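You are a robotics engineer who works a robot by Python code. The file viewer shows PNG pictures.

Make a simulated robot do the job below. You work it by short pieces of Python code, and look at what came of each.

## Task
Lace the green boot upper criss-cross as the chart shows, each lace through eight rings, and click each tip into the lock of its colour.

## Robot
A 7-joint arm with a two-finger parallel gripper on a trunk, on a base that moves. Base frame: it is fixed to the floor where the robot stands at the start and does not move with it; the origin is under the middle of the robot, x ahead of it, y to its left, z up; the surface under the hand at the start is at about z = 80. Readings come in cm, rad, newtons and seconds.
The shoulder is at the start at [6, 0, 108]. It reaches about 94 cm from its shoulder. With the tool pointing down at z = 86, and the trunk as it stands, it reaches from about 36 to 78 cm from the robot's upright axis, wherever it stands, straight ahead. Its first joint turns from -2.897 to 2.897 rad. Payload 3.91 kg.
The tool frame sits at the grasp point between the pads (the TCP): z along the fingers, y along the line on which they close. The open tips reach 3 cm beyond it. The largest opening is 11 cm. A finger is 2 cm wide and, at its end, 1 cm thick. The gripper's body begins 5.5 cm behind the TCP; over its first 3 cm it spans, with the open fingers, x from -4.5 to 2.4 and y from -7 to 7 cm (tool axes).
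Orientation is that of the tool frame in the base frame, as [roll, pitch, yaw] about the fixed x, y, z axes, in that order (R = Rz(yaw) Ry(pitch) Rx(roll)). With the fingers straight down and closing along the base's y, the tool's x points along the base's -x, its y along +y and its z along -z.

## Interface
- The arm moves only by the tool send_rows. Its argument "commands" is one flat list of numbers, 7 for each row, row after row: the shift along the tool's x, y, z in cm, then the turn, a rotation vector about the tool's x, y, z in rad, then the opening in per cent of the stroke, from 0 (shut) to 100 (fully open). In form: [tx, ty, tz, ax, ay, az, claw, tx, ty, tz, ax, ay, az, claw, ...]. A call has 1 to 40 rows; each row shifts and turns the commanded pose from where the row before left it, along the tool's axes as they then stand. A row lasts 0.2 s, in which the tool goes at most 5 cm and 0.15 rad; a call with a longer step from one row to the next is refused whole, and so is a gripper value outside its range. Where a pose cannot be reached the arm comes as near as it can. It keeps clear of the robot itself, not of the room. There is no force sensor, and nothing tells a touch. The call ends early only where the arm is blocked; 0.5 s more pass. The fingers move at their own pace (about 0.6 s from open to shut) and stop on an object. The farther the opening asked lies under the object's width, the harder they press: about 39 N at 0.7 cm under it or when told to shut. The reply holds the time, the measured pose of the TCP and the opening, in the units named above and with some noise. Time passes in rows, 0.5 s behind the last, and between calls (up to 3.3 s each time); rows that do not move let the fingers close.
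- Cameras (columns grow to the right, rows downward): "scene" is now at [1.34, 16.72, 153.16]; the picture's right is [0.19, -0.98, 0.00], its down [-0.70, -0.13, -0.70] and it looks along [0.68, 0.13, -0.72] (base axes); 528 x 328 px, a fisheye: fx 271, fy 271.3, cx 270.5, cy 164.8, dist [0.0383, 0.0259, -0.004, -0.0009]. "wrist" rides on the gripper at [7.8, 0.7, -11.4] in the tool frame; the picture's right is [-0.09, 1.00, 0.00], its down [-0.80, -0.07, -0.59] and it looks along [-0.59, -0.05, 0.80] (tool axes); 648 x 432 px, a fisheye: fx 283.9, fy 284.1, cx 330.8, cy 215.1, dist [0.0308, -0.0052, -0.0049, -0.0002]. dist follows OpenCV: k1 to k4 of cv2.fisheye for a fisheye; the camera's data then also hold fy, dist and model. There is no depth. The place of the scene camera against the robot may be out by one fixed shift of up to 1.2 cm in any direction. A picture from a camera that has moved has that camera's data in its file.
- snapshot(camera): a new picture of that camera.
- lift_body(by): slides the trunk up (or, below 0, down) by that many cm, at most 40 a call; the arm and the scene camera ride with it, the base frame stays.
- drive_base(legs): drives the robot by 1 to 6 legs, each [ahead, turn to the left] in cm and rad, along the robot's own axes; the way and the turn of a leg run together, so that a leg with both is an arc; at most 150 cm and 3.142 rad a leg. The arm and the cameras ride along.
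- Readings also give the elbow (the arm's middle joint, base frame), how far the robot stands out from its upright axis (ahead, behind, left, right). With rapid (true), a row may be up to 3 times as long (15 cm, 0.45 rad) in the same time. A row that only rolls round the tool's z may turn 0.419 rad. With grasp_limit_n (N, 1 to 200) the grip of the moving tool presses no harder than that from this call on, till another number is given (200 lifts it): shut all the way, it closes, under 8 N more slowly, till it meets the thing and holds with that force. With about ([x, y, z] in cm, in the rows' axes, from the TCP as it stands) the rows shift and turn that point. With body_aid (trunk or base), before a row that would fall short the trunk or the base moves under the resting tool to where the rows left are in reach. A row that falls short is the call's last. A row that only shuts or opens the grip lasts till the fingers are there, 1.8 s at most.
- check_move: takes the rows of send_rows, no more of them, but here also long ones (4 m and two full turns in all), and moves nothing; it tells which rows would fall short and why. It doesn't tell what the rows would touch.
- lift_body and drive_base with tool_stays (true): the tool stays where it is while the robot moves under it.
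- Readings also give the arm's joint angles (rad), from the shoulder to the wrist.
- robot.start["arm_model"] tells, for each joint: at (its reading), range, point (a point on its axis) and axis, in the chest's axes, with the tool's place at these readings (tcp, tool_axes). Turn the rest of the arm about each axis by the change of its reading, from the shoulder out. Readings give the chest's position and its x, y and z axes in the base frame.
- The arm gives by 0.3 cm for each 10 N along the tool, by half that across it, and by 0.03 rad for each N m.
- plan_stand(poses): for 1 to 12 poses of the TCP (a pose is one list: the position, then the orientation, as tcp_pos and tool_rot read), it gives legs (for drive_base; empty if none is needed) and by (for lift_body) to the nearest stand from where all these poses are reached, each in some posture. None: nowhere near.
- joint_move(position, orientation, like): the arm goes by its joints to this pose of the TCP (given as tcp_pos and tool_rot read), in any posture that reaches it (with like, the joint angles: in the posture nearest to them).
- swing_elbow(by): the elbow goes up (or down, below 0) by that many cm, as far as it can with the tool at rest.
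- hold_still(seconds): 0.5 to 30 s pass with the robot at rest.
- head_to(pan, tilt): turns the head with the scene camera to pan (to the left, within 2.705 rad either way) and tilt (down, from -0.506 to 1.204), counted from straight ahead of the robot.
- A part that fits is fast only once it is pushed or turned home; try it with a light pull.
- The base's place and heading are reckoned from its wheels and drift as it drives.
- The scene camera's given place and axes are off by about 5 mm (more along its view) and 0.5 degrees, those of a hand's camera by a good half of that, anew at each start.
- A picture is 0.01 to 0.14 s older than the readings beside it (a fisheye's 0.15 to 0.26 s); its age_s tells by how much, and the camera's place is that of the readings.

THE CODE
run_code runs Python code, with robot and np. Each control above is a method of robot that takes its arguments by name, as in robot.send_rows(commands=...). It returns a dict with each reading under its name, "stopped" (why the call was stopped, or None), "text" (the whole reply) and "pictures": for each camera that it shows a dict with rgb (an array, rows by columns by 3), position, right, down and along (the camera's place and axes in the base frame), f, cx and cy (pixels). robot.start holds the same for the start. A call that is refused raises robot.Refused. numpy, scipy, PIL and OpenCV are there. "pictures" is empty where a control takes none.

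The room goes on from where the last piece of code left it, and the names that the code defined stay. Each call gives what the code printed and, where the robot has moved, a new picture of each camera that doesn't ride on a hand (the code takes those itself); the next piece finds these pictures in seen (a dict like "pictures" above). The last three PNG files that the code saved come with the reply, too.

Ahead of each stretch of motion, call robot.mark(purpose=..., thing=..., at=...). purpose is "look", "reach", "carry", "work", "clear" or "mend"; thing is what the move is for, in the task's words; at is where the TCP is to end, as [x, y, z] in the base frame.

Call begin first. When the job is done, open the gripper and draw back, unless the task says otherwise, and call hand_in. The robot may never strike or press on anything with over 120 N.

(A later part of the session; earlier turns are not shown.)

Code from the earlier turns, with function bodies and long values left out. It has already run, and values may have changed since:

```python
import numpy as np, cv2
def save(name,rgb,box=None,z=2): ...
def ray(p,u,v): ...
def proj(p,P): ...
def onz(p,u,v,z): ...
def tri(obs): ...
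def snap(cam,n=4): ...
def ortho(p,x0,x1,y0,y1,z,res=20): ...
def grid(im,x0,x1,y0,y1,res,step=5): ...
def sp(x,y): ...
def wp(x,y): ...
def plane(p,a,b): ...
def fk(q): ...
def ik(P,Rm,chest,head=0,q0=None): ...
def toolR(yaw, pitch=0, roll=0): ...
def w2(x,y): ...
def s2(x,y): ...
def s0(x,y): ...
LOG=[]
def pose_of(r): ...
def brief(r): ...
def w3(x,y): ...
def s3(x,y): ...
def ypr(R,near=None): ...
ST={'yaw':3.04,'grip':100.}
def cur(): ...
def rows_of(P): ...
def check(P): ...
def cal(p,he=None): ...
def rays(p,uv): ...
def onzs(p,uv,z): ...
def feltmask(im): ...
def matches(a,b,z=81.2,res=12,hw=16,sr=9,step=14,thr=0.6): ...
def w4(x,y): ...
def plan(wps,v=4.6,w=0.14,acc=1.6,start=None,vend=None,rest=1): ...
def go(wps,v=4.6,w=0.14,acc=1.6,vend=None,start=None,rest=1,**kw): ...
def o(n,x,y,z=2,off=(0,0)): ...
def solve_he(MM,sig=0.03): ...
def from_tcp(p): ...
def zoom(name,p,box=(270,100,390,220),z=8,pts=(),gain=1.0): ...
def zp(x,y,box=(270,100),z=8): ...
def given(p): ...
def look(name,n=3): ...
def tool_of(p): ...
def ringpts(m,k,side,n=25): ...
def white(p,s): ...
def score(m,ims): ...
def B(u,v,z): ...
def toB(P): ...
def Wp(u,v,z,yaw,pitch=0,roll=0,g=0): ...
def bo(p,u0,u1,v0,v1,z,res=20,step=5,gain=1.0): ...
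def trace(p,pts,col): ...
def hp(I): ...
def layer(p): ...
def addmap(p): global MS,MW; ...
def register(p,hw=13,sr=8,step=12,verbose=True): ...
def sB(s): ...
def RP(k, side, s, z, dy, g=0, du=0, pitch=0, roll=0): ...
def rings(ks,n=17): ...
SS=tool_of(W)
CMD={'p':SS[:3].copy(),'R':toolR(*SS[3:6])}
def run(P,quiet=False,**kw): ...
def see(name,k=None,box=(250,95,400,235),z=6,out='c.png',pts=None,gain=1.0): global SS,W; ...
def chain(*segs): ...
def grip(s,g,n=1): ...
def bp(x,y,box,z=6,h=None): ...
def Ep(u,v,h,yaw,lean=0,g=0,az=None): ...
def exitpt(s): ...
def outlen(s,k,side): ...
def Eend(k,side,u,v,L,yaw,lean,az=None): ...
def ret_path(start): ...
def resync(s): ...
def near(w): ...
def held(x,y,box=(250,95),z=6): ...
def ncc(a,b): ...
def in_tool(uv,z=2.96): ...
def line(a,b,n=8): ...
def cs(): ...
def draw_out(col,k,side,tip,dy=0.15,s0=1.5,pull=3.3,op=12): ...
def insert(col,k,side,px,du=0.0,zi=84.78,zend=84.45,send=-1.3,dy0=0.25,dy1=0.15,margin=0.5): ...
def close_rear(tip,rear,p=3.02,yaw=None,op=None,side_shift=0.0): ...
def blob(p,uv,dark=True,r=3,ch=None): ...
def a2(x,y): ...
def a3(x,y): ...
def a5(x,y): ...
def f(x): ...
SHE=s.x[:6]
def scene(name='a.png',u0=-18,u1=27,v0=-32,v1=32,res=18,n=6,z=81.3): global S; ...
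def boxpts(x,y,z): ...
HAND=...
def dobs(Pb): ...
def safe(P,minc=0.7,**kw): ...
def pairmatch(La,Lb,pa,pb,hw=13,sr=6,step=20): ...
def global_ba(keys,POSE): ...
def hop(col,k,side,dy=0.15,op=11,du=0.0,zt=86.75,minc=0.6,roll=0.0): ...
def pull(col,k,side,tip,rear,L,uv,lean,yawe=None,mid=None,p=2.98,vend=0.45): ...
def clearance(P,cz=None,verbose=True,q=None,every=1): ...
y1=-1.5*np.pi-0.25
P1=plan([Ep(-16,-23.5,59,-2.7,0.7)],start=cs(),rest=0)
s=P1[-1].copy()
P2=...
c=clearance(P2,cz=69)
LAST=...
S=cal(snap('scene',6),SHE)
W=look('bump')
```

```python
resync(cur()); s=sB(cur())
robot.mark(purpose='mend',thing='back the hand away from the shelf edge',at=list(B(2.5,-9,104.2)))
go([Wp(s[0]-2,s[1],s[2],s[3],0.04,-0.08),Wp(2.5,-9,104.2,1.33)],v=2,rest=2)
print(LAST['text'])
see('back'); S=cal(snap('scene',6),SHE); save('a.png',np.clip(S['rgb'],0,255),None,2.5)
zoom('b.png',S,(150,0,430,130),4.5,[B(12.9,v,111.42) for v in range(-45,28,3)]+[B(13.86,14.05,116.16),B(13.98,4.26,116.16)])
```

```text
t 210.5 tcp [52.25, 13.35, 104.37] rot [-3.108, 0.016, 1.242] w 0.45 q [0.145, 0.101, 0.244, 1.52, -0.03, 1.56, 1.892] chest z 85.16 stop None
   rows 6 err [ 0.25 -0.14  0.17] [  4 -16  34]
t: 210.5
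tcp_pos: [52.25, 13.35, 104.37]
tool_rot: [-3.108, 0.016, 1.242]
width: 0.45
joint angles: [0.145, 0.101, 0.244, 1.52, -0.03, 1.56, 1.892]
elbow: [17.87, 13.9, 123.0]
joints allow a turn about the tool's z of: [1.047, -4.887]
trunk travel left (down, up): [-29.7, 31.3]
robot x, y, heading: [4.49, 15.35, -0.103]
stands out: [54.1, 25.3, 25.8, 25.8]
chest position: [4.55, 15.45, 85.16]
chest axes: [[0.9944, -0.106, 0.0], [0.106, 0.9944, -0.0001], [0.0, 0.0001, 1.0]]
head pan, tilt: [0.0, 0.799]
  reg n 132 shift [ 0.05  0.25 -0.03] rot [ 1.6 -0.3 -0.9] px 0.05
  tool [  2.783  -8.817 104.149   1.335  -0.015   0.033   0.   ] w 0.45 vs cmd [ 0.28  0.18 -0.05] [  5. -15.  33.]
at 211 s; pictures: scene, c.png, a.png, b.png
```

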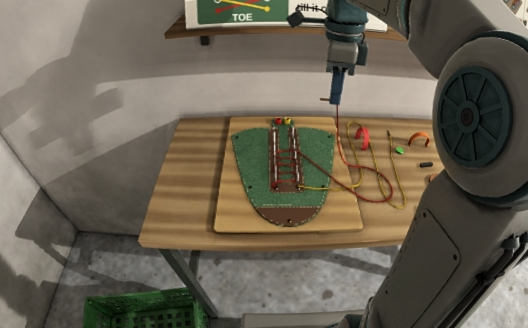

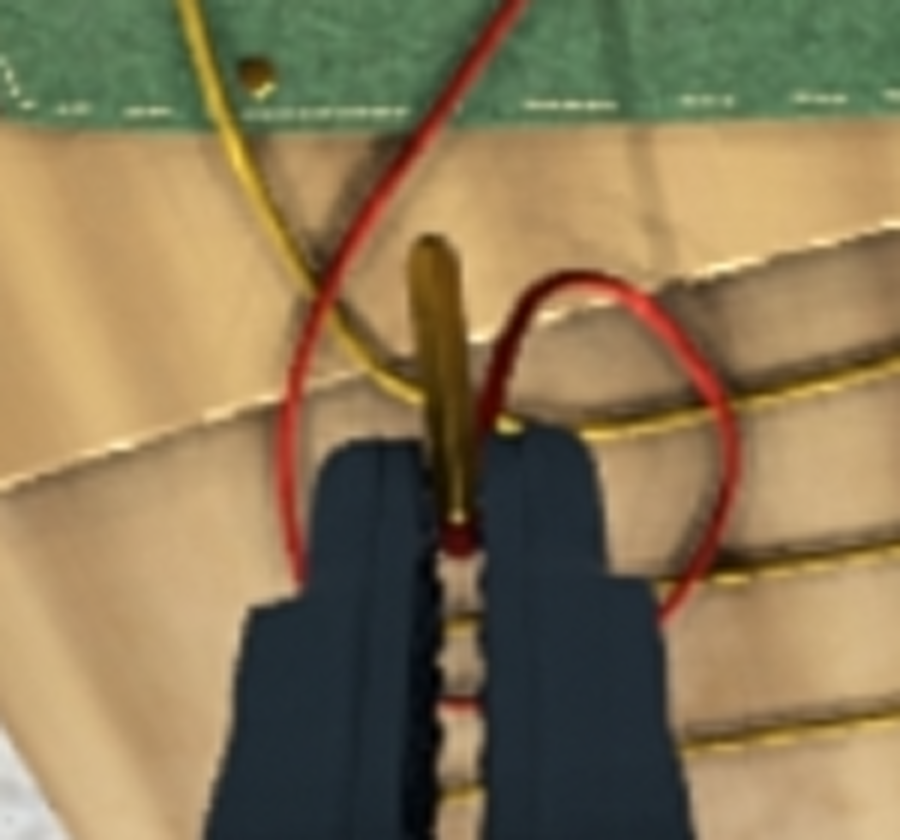

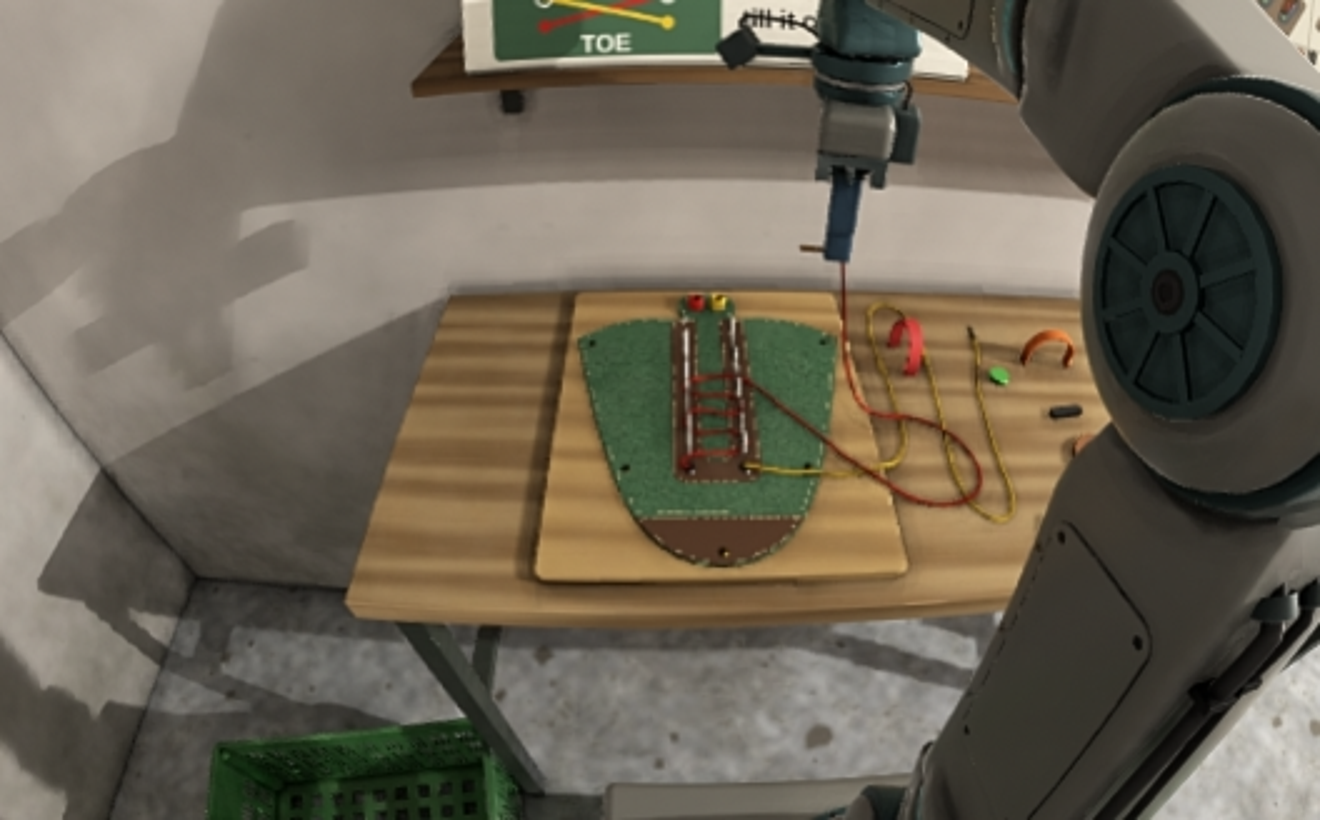

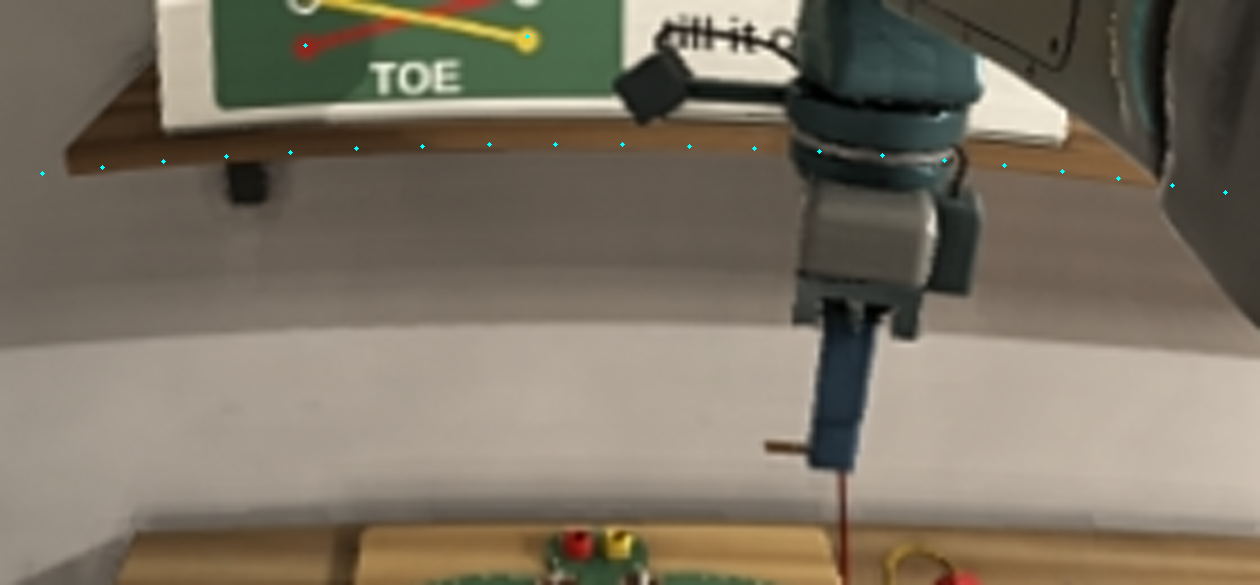

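```python
def dobs(Pb):
    def bx(lo,hi): return np.linalg.norm(np.maximum(np.maximum(np.array(lo)-Pb,Pb-np.array(hi)),0),axis=-1)
    return np.minimum.reduce([bx((12.8,-120,111.15),(30,25.8,113.4)),bx((13.1,-20,113),(30,21,150)),bx((13.1,-90,113),(30,-42,150)),27.0-Pb[...,0]])
resync(SS)
robot.mark(purpose='carry',thing='red lace tip to the sixth left ring',at=list(RP(6,1,-3.55,86.1,0.25)[:3]))
LAST=robot.lift_body(by=-16,tool_stays=True); print(LAST['text'])
```

```text
t: 213.1
tcp_pos: [52.13, 13.44, 104.39]
tool_rot: [-3.108, 0.016, 1.242]
width: 0.45
joint angles: [0.122, 0.197, 0.265, 1.038, -0.059, 1.95, 1.909]
elbow: [21.38, 13.32, 109.57]
out of reach, approached as far as the arm can: row 1
trunk travel left (down, up): [-17.2, 43.8]
robot x, y, heading: [4.48, 15.35, -0.103]
stands out: [54.2, 25.3, 25.8, 25.8]
chest position: [4.44, 15.39, 72.97]
chest axes: [[0.9944, -0.106, 0.0], [0.106, 0.9944, -0.0001], [0.0, 0.0001, 1.0]]
head pan, tilt: [0.0, 0.799]
at 213 s; pictures: scene
```

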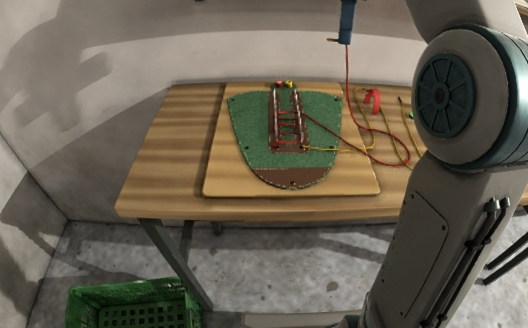

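```python
def rollR(k,side,s,z,dy,r,g=0,du=0):
    # as RP, but leaning towards the robot by r about the fingertips
    w=RP(k,side,s,z,dy,g,du); ft=w[:3]+toolR(*w[3:6])@[0,0,2.96]; w[5]=-side*r; w[:3]=ft-toolR(*w[3:6])@[0,0,2.96]; return w
P=plan([Ep(3.5,-12,12,1.33),Ep(6.5,-11.5,5,1.33,0.05),Ep(9.8,-6,2.3,1.32,0.1),rollR(6,1,-3.55,86.2,0.25,0.1)],v=3.5,start=cs(),rest=2)
if safe(P,minc=0.6):
    see('red6a',6); S=cal(snap('scene',8),SHE); save('a.png',np.clip(S['rgb'],0,255),None,2.5); print(LAST['elbow'])
```

```text
every row is in reach
  clearance (1.82, 10, 'hand', 1.82, 'arm', 1.82, 'ikerr', 0.0, [11.3, -0.8, 86.2]) table 11.2
t 215.6 tcp [61.45, 20.57, 86.21] rot [3.045, -0.002, 1.232] w 0.45 q [-0.03, 0.3, 0.274, 1.433, -0.131, 1.337, 2.119] chest z 72.96 stop None
   rows 12 err [-0.11 -0.31  0.02] [3 2 3]
  reg n 126 shift [-0.1   0.38 -0.04] rot [-1.6 -0.4  0.3] px 0.18
  tool [11.21  -0.778 86.237  1.322  0.001 -0.097  0.   ] w 0.45 vs cmd [-0.13 -0.01  0.05] [2. 1. 3.]
[25.2, 14.77, 108.16]
at 216 s; pictures: scene, c.png, a.png
```

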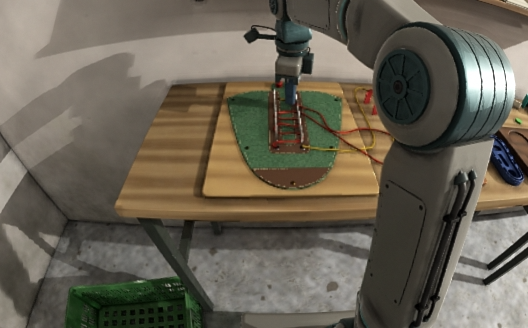

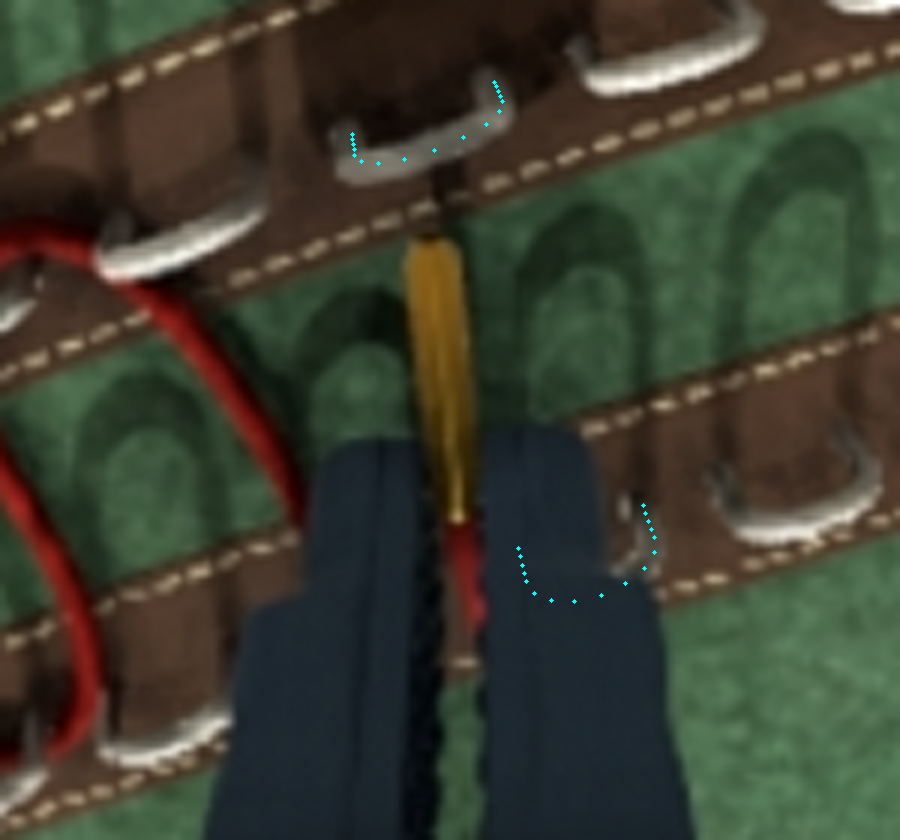

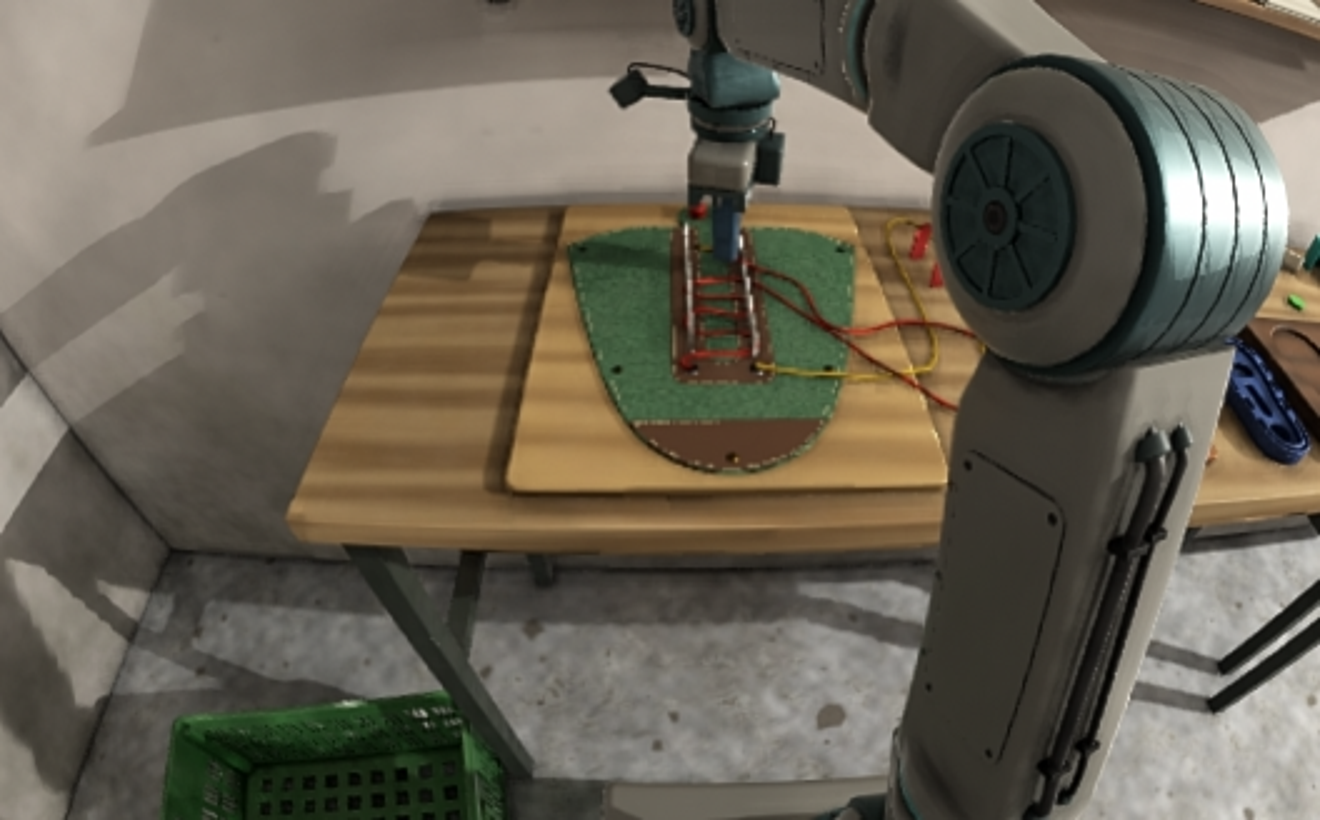

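```python
robot.mark(purpose='look',thing='gap between the wrist and the shelf',at=list(SS[:3]))
r=robot.head_to(pan=0.0,tilt=0.5); LAST=robot.hold_still(seconds=0.5); brief(LAST)
S=cal(snap('scene',8),SHE)
def armpts():
    p,R,pts,axs=fk(np.array(LAST['joint angles'])); Rc=np.array(LAST['chest axes']).T
    return pts@Rc.T+LAST['chest position'],axs@Rc.T
pts,axs=armpts(); print(toB(pts[5]),toB(pts[4]),toB(S['position']))
fa=axs[4]; up=np.cross(fa,axs[5]); up*=np.sign(up[2])
mk=[pts[5]]+[pts[5]-fa*a+up*h for a in (0,4,8,12,16) for h in (3,4,5)]
zoom('a.png',S,(240,30,360,110),10,mk+[B(12.8,v,111.15) for v in range(-16,10,2)],1.4)
```

```text
t 217.3 tcp [61.44, 20.54, 86.21] rot [3.045, -0.002, 1.232] w 0.45 q [-0.028, 0.298, 0.274, 1.433, -0.129, 1.337, 2.117] chest z 72.96 stop None
[  9.389  -0.626 106.739] [-13.176  -7.315 110.278] [-40.176   4.087 120.845]
at 217 s; pictures: scene, a.png
```

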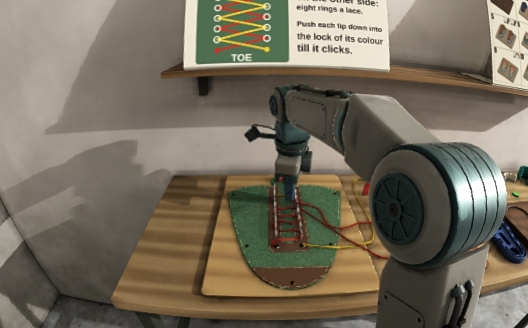

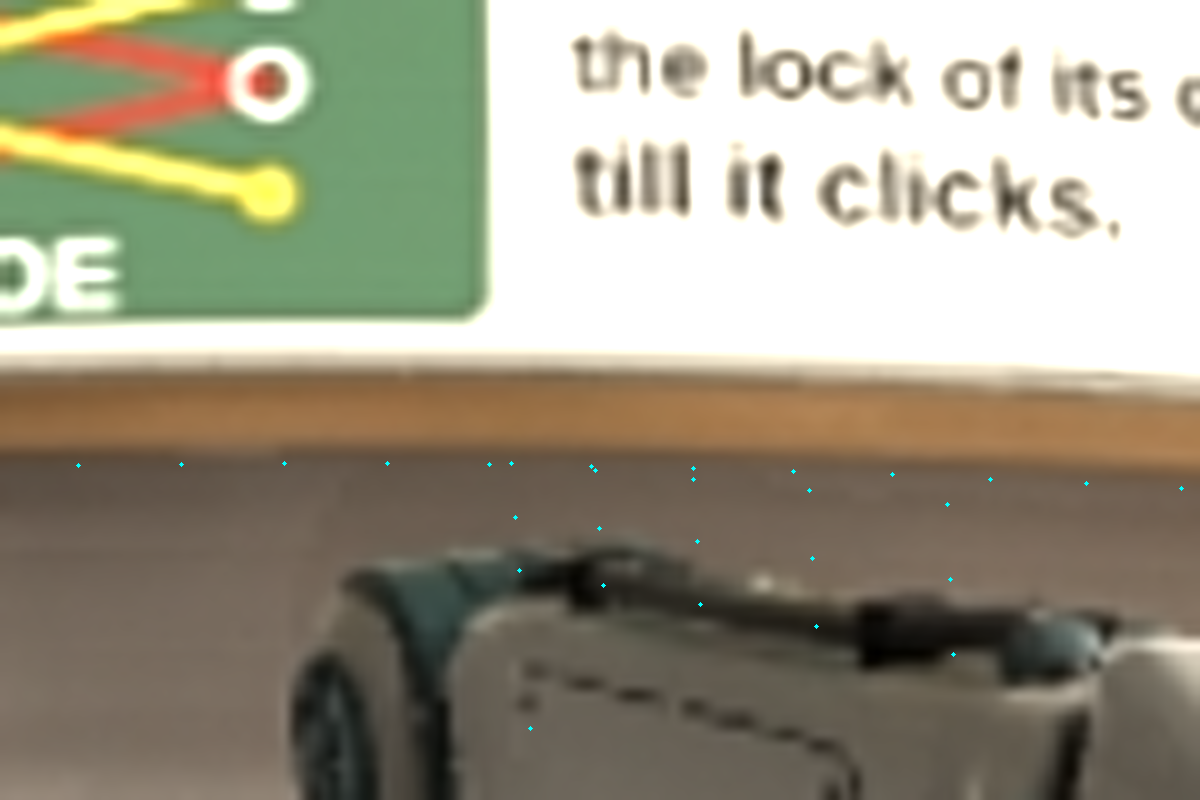

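```python
HAND[-1,3]=3.4
def clearance(P,cz=None,verbose=True,q=None,every=1):
    ch=np.array([4.5,15.42,LAST['chest position'][2] if cz is None else cz]); q=np.array(LAST['joint angles']) if q is None else q; worst=(99,); wt=99
    for i,s in list(enumerate(P))[::every]:
        R=toolR(*s[3:6]); dh=(dobs(toB(s[:3]+HAND[:,:3]@R.T))-HAND[:,3]).min()
        q,e,pts=ik(s[:3],R,ch,-0.105,q); t=np.linspace(0,1,13)[:,None]
        da=(dobs(toB(pts[5]+(pts[4]-pts[5])*t))-np.interp(t[:,0],[0,0.15,0.6,1],[3.4,3.75,3.9,4.8])).min(); de=dobs(toB(pts[3]))-8.5
        Pb=toB(pts[1]+(pts[3]-pts[1])*t); dt=(np.hypot(np.maximum(-16.7-Pb[:,0],0),np.maximum(Pb[:,2]-81,0))-6.5).min(); wt=min(wt,dt)
        m=min(dh,da,de,dt)
        if m<worst[0]: worst=(round(float(m),2),i,'hand',round(float(dh),2),'arm',round(float(da),2),'ikerr',round(float(e),2),sB(s)[:3].round(1).tolist())
    if verbose: print('  clearance',worst,'table',round(float(wt),1))
    return worst[0]
def trunk(by,**kw):
    global LAST
    z0=LAST['chest position'][2]; LAST=robot.lift_body(by=by,**kw); LOG.append(LAST); dz=LAST['chest position'][2]-z0
    if not kw.get('tool_stays'): CMD['p'][2]+=by if abs(dz-by)<0.4 else dz
    if abs(dz-by)>0.4: print('!! trunk moved',dz,LAST['text']); return False
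    brief(LAST); return True
t=held(432,236)
insert('red',6,1,t[0])
```

```text
held tip [2.967 0.015 2.96 ]
t 219.0 tcp [62.77, 22.62, 84.4] rot [3.141, 0.007, 1.326] w 0.45 q [-0.054, 0.401, 0.293, 1.339, -0.12, 1.422, 2.051] chest z 72.96 stop None
   rows 7 err [ 0.06 -0.24 -0.05] [-3 -7 -1]
  reg n 116 shift [-0.01  0.28  0.11] rot [-0.4 -1.9 -0.7] px 0.23
  tool [12.373  1.359 84.465  1.419 -0.007  0.001  0.   ] w 0.45 vs cmd [0.07 0.04 0.01] [-2. -7.  1.]
at 219 s; pictures: scene, c.png
```

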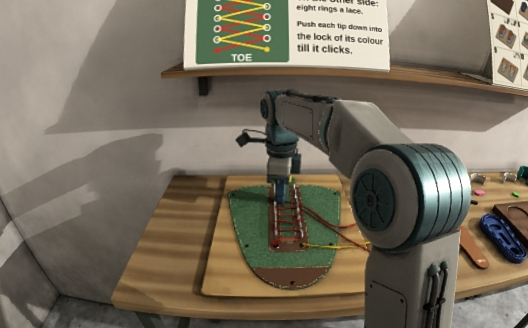

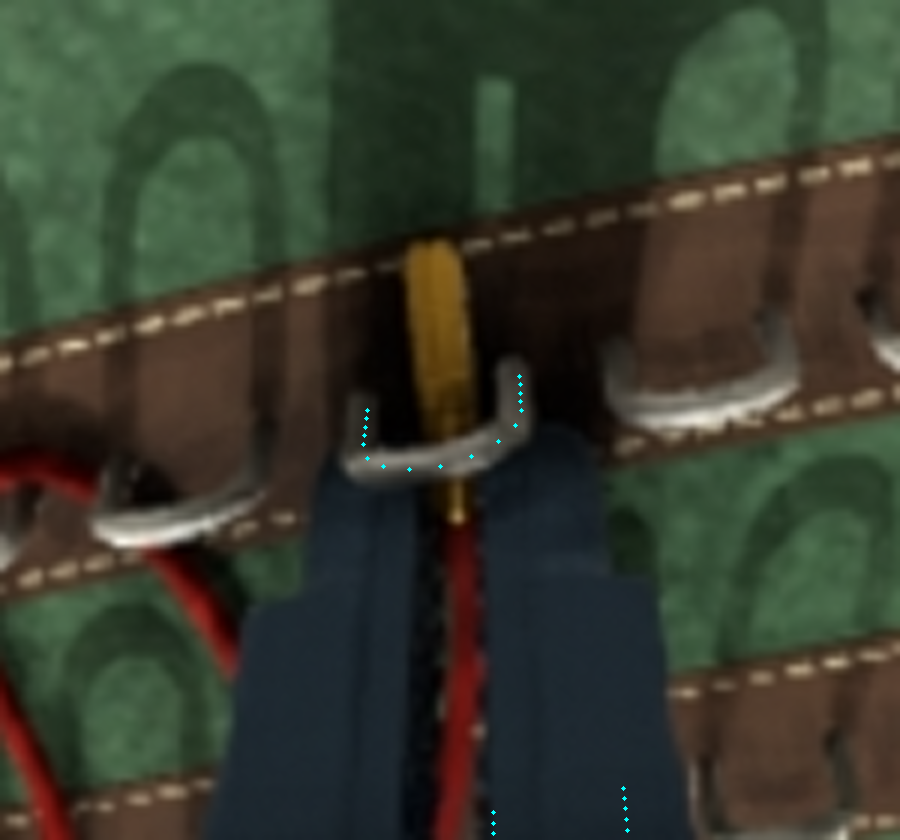

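```python
hop('red',6,1,zt=86.15)
```

```text
clearance (1.12, 3, 'hand', 1.12, 'arm', 1.12, 'ikerr', 0.0, [12.5, 2.4, 86.1]) table 9.3
t 221.2 tcp [63.44, 25.34, 85.93] rot [3.141, 0.007, 1.326] w 1.41 q [-0.087, 0.436, 0.333, 1.241, -0.145, 1.489, 2.114] chest z 72.64 stop None
   rows 9 err [ 0.04 -0.29 -0.02] [-3 -7 -1]
  reg n 127 shift [0.14 0.21 0.04] rot [-1.3 -1.5 -2.5] px 0.22
  tool [12.778  4.079 85.901  1.418 -0.006  0.    13.   ] w 1.41 vs cmd [ 0.05 -0.05 -0.05] [-3. -6.  0.]
at 221 s; pictures: scene, c.png
```

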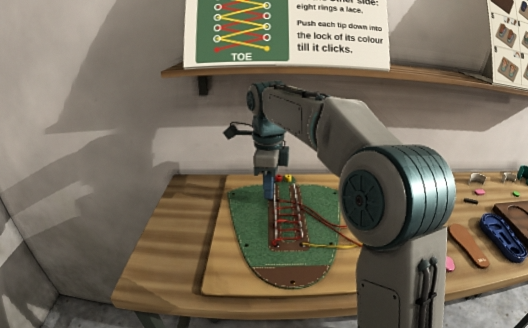

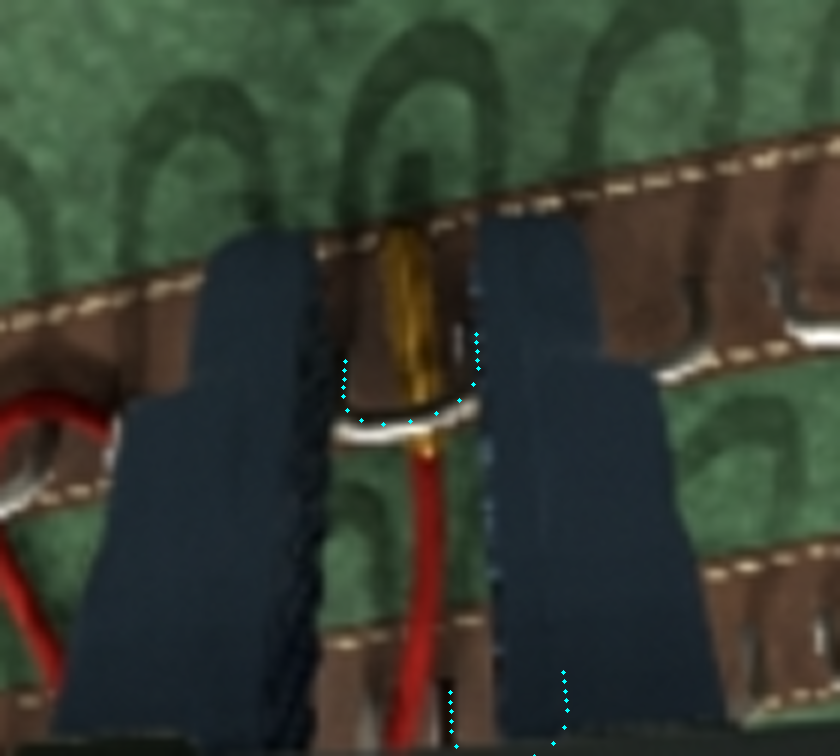

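```python
tip=bp(402,228,(260,130)); print(tip)
draw_out('red',6,1,tip)
```

```text
[12.796  4.141 81.36 ]
sticks out 1.56 du 0.04 back 2.94
t 225.1 tcp [63.5, 25.94, 84.46] rot [3.14, 0.002, 1.334] w 1.33 q [-0.099, 0.438, 0.323, 1.281, -0.138, 1.443, 2.112] chest z 72.64 stop None
   rows 17 err [ 0.01 -0.07  0.04] [ 5 -2 -2]
  reg n 110 shift [0.02 0.26 0.03] rot [-0.4 -2.9 -0.5] px 0.19
  tool [12.792  4.595 84.407  1.426 -0.002  0.    12.   ] w 1.33 vs cmd [ 0.    0.07 -0.01] [ 5. -2.  0.]
at 225 s; pictures: scene, c.png
```

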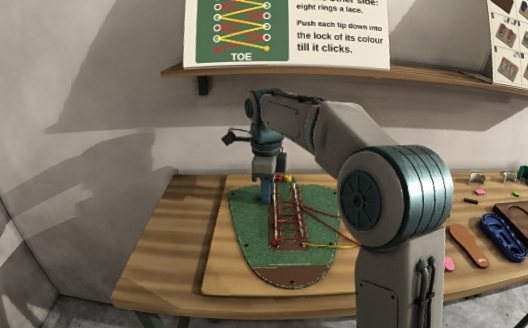

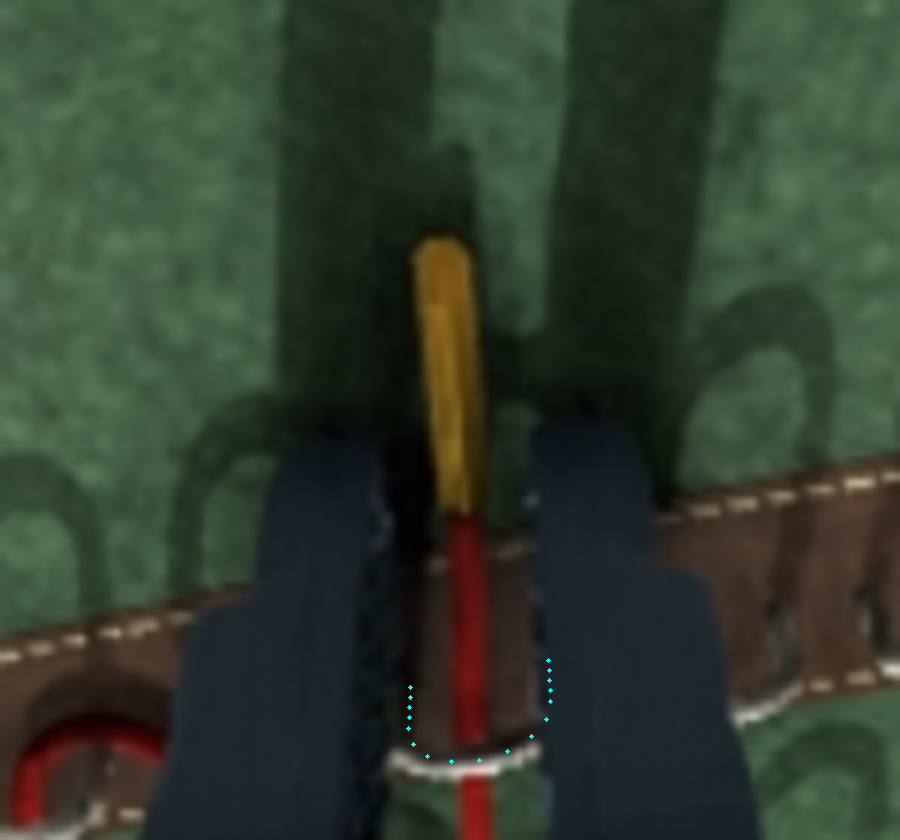

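```python
tip=bp(442,236,(250,95)); rear=bp(461,516,(250,95)); print(tip,rear)
P=pull('red',6,1,tip,rear,60.8,(-11,26),1.35,yawe=2.0,mid=[Ep(11.5,7.5,0.8,1.45),Ep(6,13,4,1.55,0.1),Ep(-3,20,22,1.75,0.55)])
if safe(P): scene(u0=-8,u1=24,v0=-14,v1=18,res=30,n=8)
```

```text
[13.311  7.473 81.36 ] [12.79   4.584 81.36 ]
grip at [12.782  4.54  84.31   1.392  0.     0.    12.   ]
every row is in reach
  clearance (2.5, 8, 'hand', 2.5, 'arm', 2.5, 'ikerr', 0.0, [9.9, 10.7, 85.8]) table 9.0
t 231.3 tcp [39.06, 47.71, 134.39] rot [1.817, -0.485, 2.286] w 0.43 q [-0.363, -0.044, 0.55, 0.796, 0.035, 1.031, 2.066] chest z 72.64 stop None
   rows 28 err [-0.23 -0.35 -0.01] [-4 -3 -4]
at 232 s; pictures: scene, a.png
```

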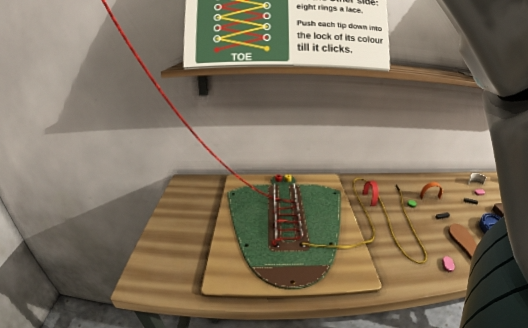

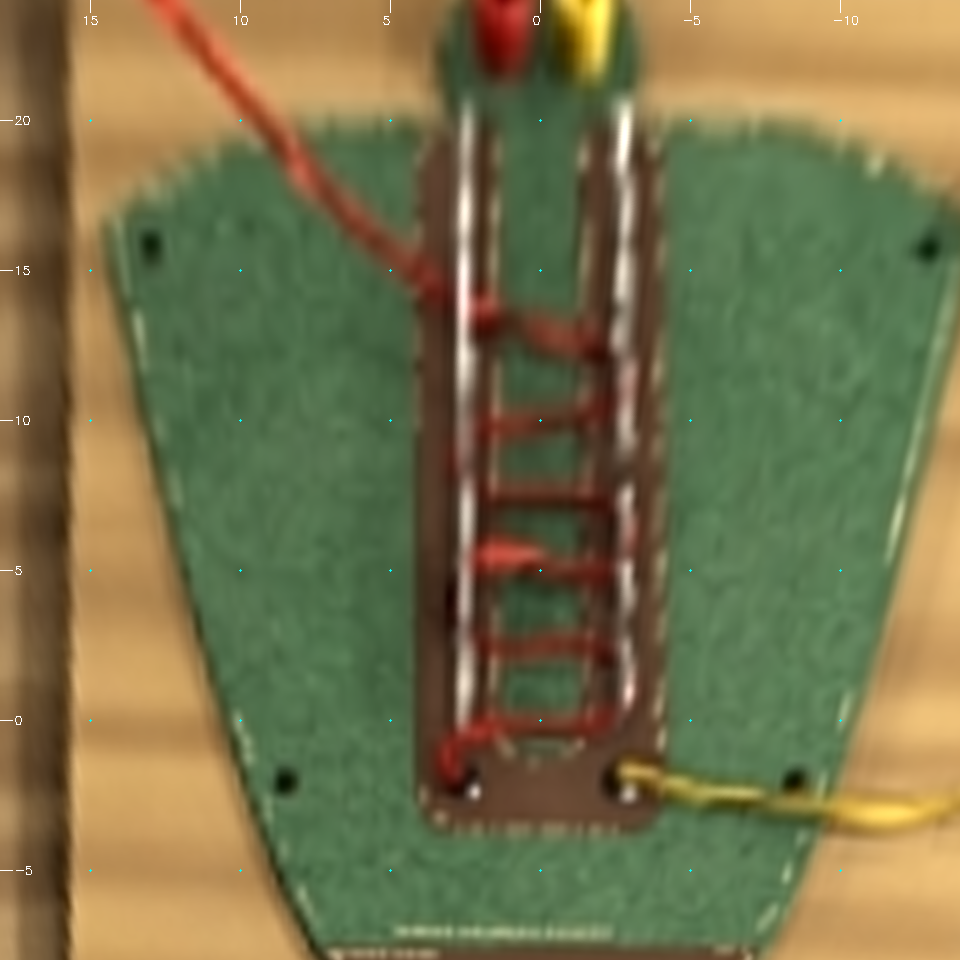

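```python
robot.mark(purpose='carry',thing='red lace tip to the seventh right ring',at=list(RP(7,-1,-3.55,86.1,0.25)[:3]))
y1=1.5*np.pi+0.25
if trunk(-4.6):
    P2=plan([Ep(-10,28,36,2.8,0.9),Ep(-2,27,23,3.7,0.45),Ep(4,21,11,4.5,0.15),Ep(8.5,12.5,3.6,4.9,0.08),Ep(12.8,5.2,2.15,y1),RP(7,-1,-3.55,86.15,0.25)+[0,0,0,2*np.pi,0,0,0]],start=cs(),rest=2)
    if safe(P2,minc=0.6):
        ST['yaw']-=2*np.pi
        see('red7a',7); scene(); zoom('b.png',S,(220,40,380,140),6,[B(12.8,v,111.15) for v in range(-16,10,2)],1.4)
```

```text
t 232.7 tcp [39.16, 47.83, 129.89] rot [1.82, -0.485, 2.285] w 0.43 q [-0.295, -0.045, 0.609, 0.794, 0.045, 1.031, 2.063] chest z 68.05 stop None
every row is in reach
  clearance (0.99, 27, 'hand', 0.99, 'arm', 0.99, 'ikerr', 0.0, [13.1, 4.2, 86.3]) table 6.1
t 239.6 tcp [64.24, 22.06, 86.25] rot [-3.137, 0.001, -1.417] w 0.43 q [0.22, 0.536, 0.827, 1.07, -0.389, 1.677, -1.344] chest z 68.05 stop None
   rows 31 err [-0.24 -0.16  0.1 ] [-4 -1  5]
  reg n 127 shift [ 0.03 -0.    0.09] rot [-0.5 -2.4  0.7] px 0.05
  tool [13.88   0.559 86.19  -1.326  0.001  0.003  0.   ] w 0.43 vs cmd [-0.24 -0.28  0.04] [-6.  1.  3.]
at 240 s; pictures: scene, c.png, a.png, b.png
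```

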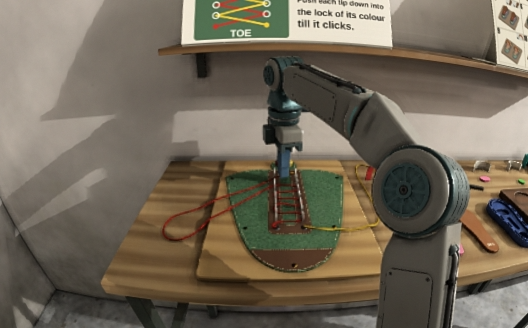

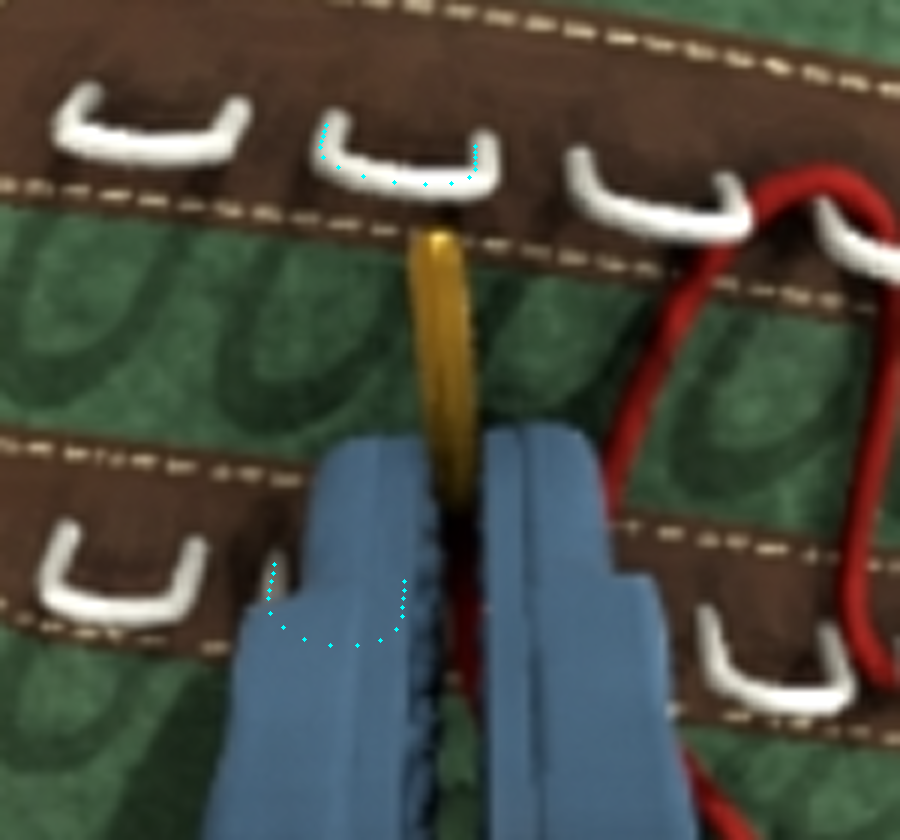

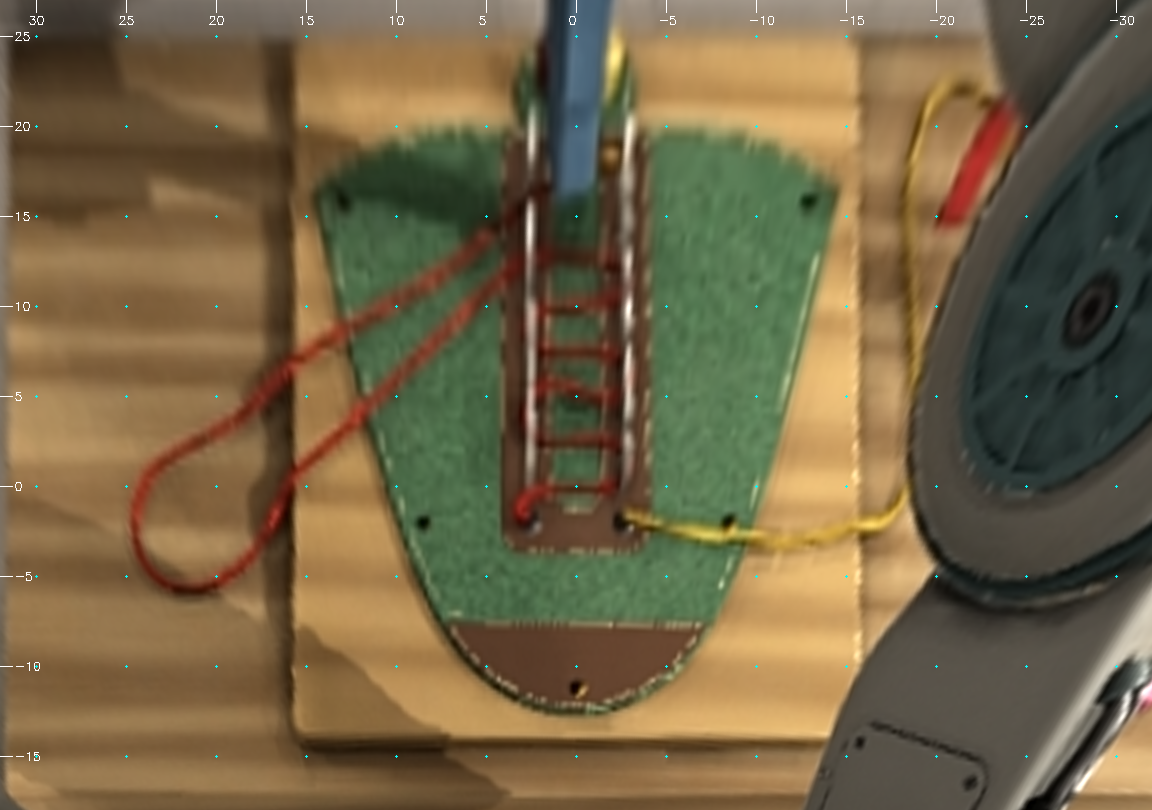

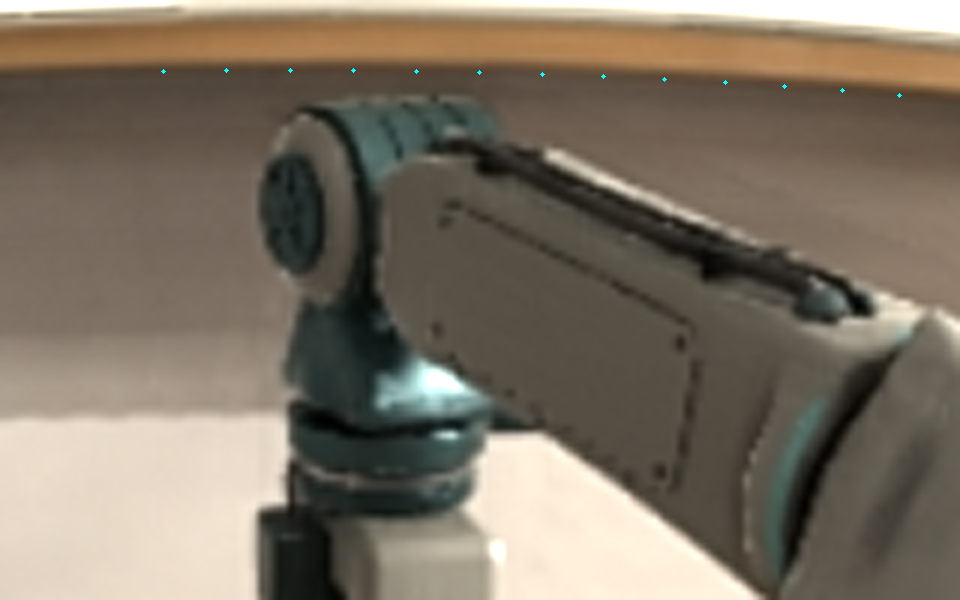

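```python
def armclear():
    pts,axs=armpts(); t=np.linspace(0,1,13)[:,None]; Pb=toB(pts[1]+(pts[3]-pts[1])*t)
    print('  elbow',toB(pts[3]).round(1),'upper arm to table',(np.hypot(np.maximum(-16.7-Pb[:,0],0),np.maximum(Pb[:,2]-81,0))-6.5).min().round(1),'wrist',toB(pts[5]).round(1))
armclear(); addmap(W)
t=held(436,230)
insert('red',7,-1,t[0]); armclear()
```

```text
elbow [-17.4 -13.8  99.4] upper arm to table 4.6 wrist [ 13.9   0.6 106.7]
held tip [3.021 0.056 2.96 ]
t 241.2 tcp [65.13, 19.94, 84.42] rot [-3.137, 0.005, -1.512] w 0.43 q [0.25, 0.545, 0.798, 1.101, -0.379, 1.63, -1.292] chest z 68.05 stop None
   rows 7 err [ 0.17 -0.07 -0.03] [ 1 -5  5]
  reg n 148 shift [-0.11  0.01 -0.06] rot [ 0.  -2.4  0. ] px 0.07
  tool [14.922 -1.349 84.432 -1.421 -0.003  0.003  0.   ] w 0.43 vs cmd [ 0.12 -0.03 -0.02] [-0. -3.  3.]
  elbow [-17.2 -14.6  99.2] upper arm to table 4.4 wrist [ 15.   -1.4 104.9]
at 241 s; pictures: scene, c.png
```

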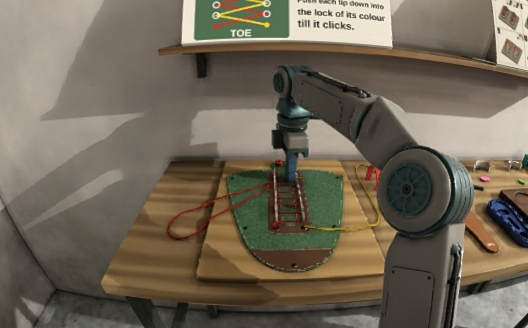

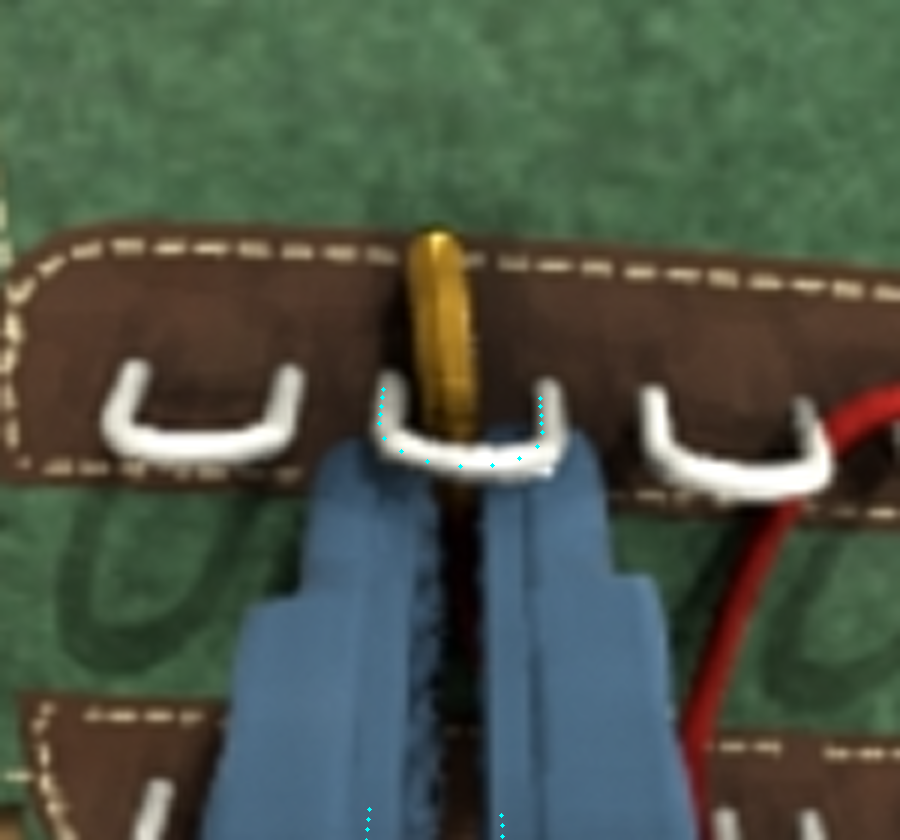

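```python
hop('red',7,-1,zt=86.15); armclear()
```

```text
clearance (1.04, 3, 'hand', 1.1, 'arm', 1.04, 'ikerr', 0.0, [15.0, -2.4, 86.1]) table 5.8
t 243.4 tcp [65.47, 17.23, 85.9] rot [-3.137, 0.005, -1.512] w 1.39 q [0.279, 0.548, 0.787, 1.047, -0.377, 1.676, -1.353] chest z 68.05 stop None
   rows 9 err [ 0.34  0.06 -0.05] [ 1 -5  5]
  reg n 156 shift [-0.16  0.03  0.01] rot [ 0.1 -1.2  0.4] px 0.06
  tool [15.388 -4.125 85.879 -1.42  -0.003  0.003 13.   ] w 1.39 vs cmd [ 0.16  0.01 -0.07] [ 1. -3.  3.]
  elbow [-17.2 -15.3  99.1] upper arm to table 4.4 wrist [ 15.4  -4.1 106.4]
at 243 s; pictures: scene, c.png
```

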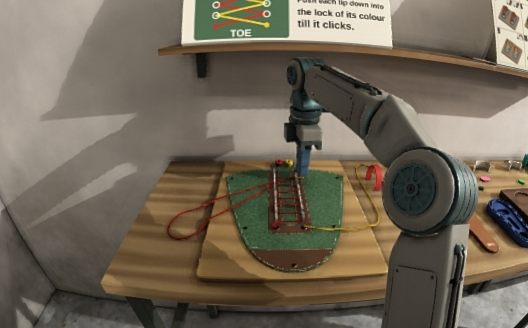

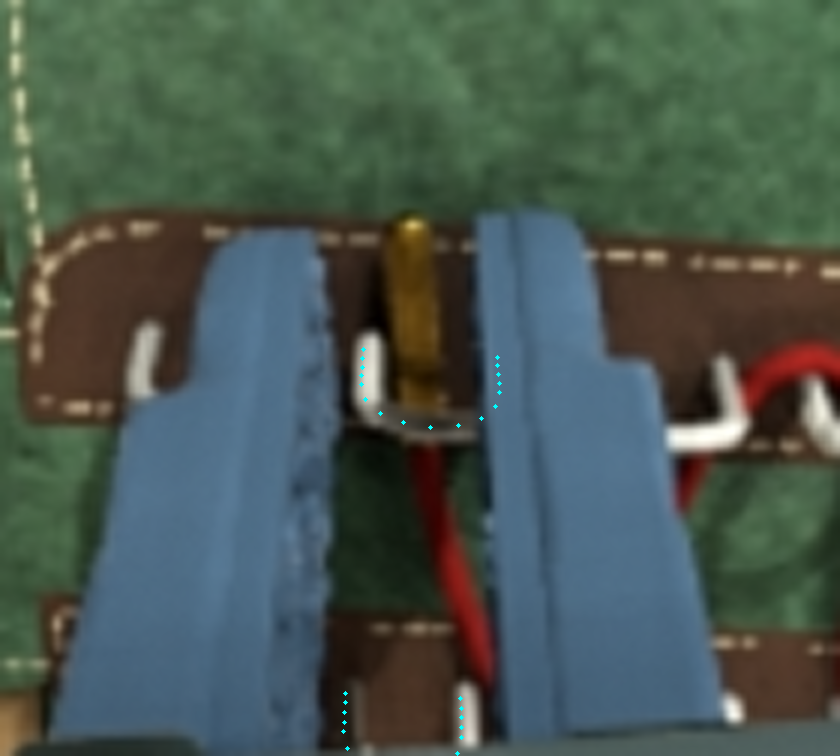

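```python
tip=bp(410,214,(260,130)); print(tip)
draw_out('red',7,-1,tip)
```

```text
[15.331 -4.384 81.36 ]
sticks out 1.8 du 0.04 back 2.7
t 247.3 tcp [65.23, 16.67, 84.34] rot [-3.14, -0.001, -1.511] w 1.35 q [0.3, 0.536, 0.775, 1.11, -0.368, 1.627, -1.358] chest z 68.05 stop None
   rows 16 err [ 0.07  0.06 -0.08] [2 1 2]
  reg n 140 shift [-0.05 -0.    0.08] rot [ 0.2 -0.5 -1.8] px 0.07
  tool [15.283 -4.617 84.342 -1.421  0.004  0.001 12.   ] w 1.35 vs cmd [-0.03  0.06 -0.08] [-0.  4.  1.]
at 248 s; pictures: scene, c.png
```

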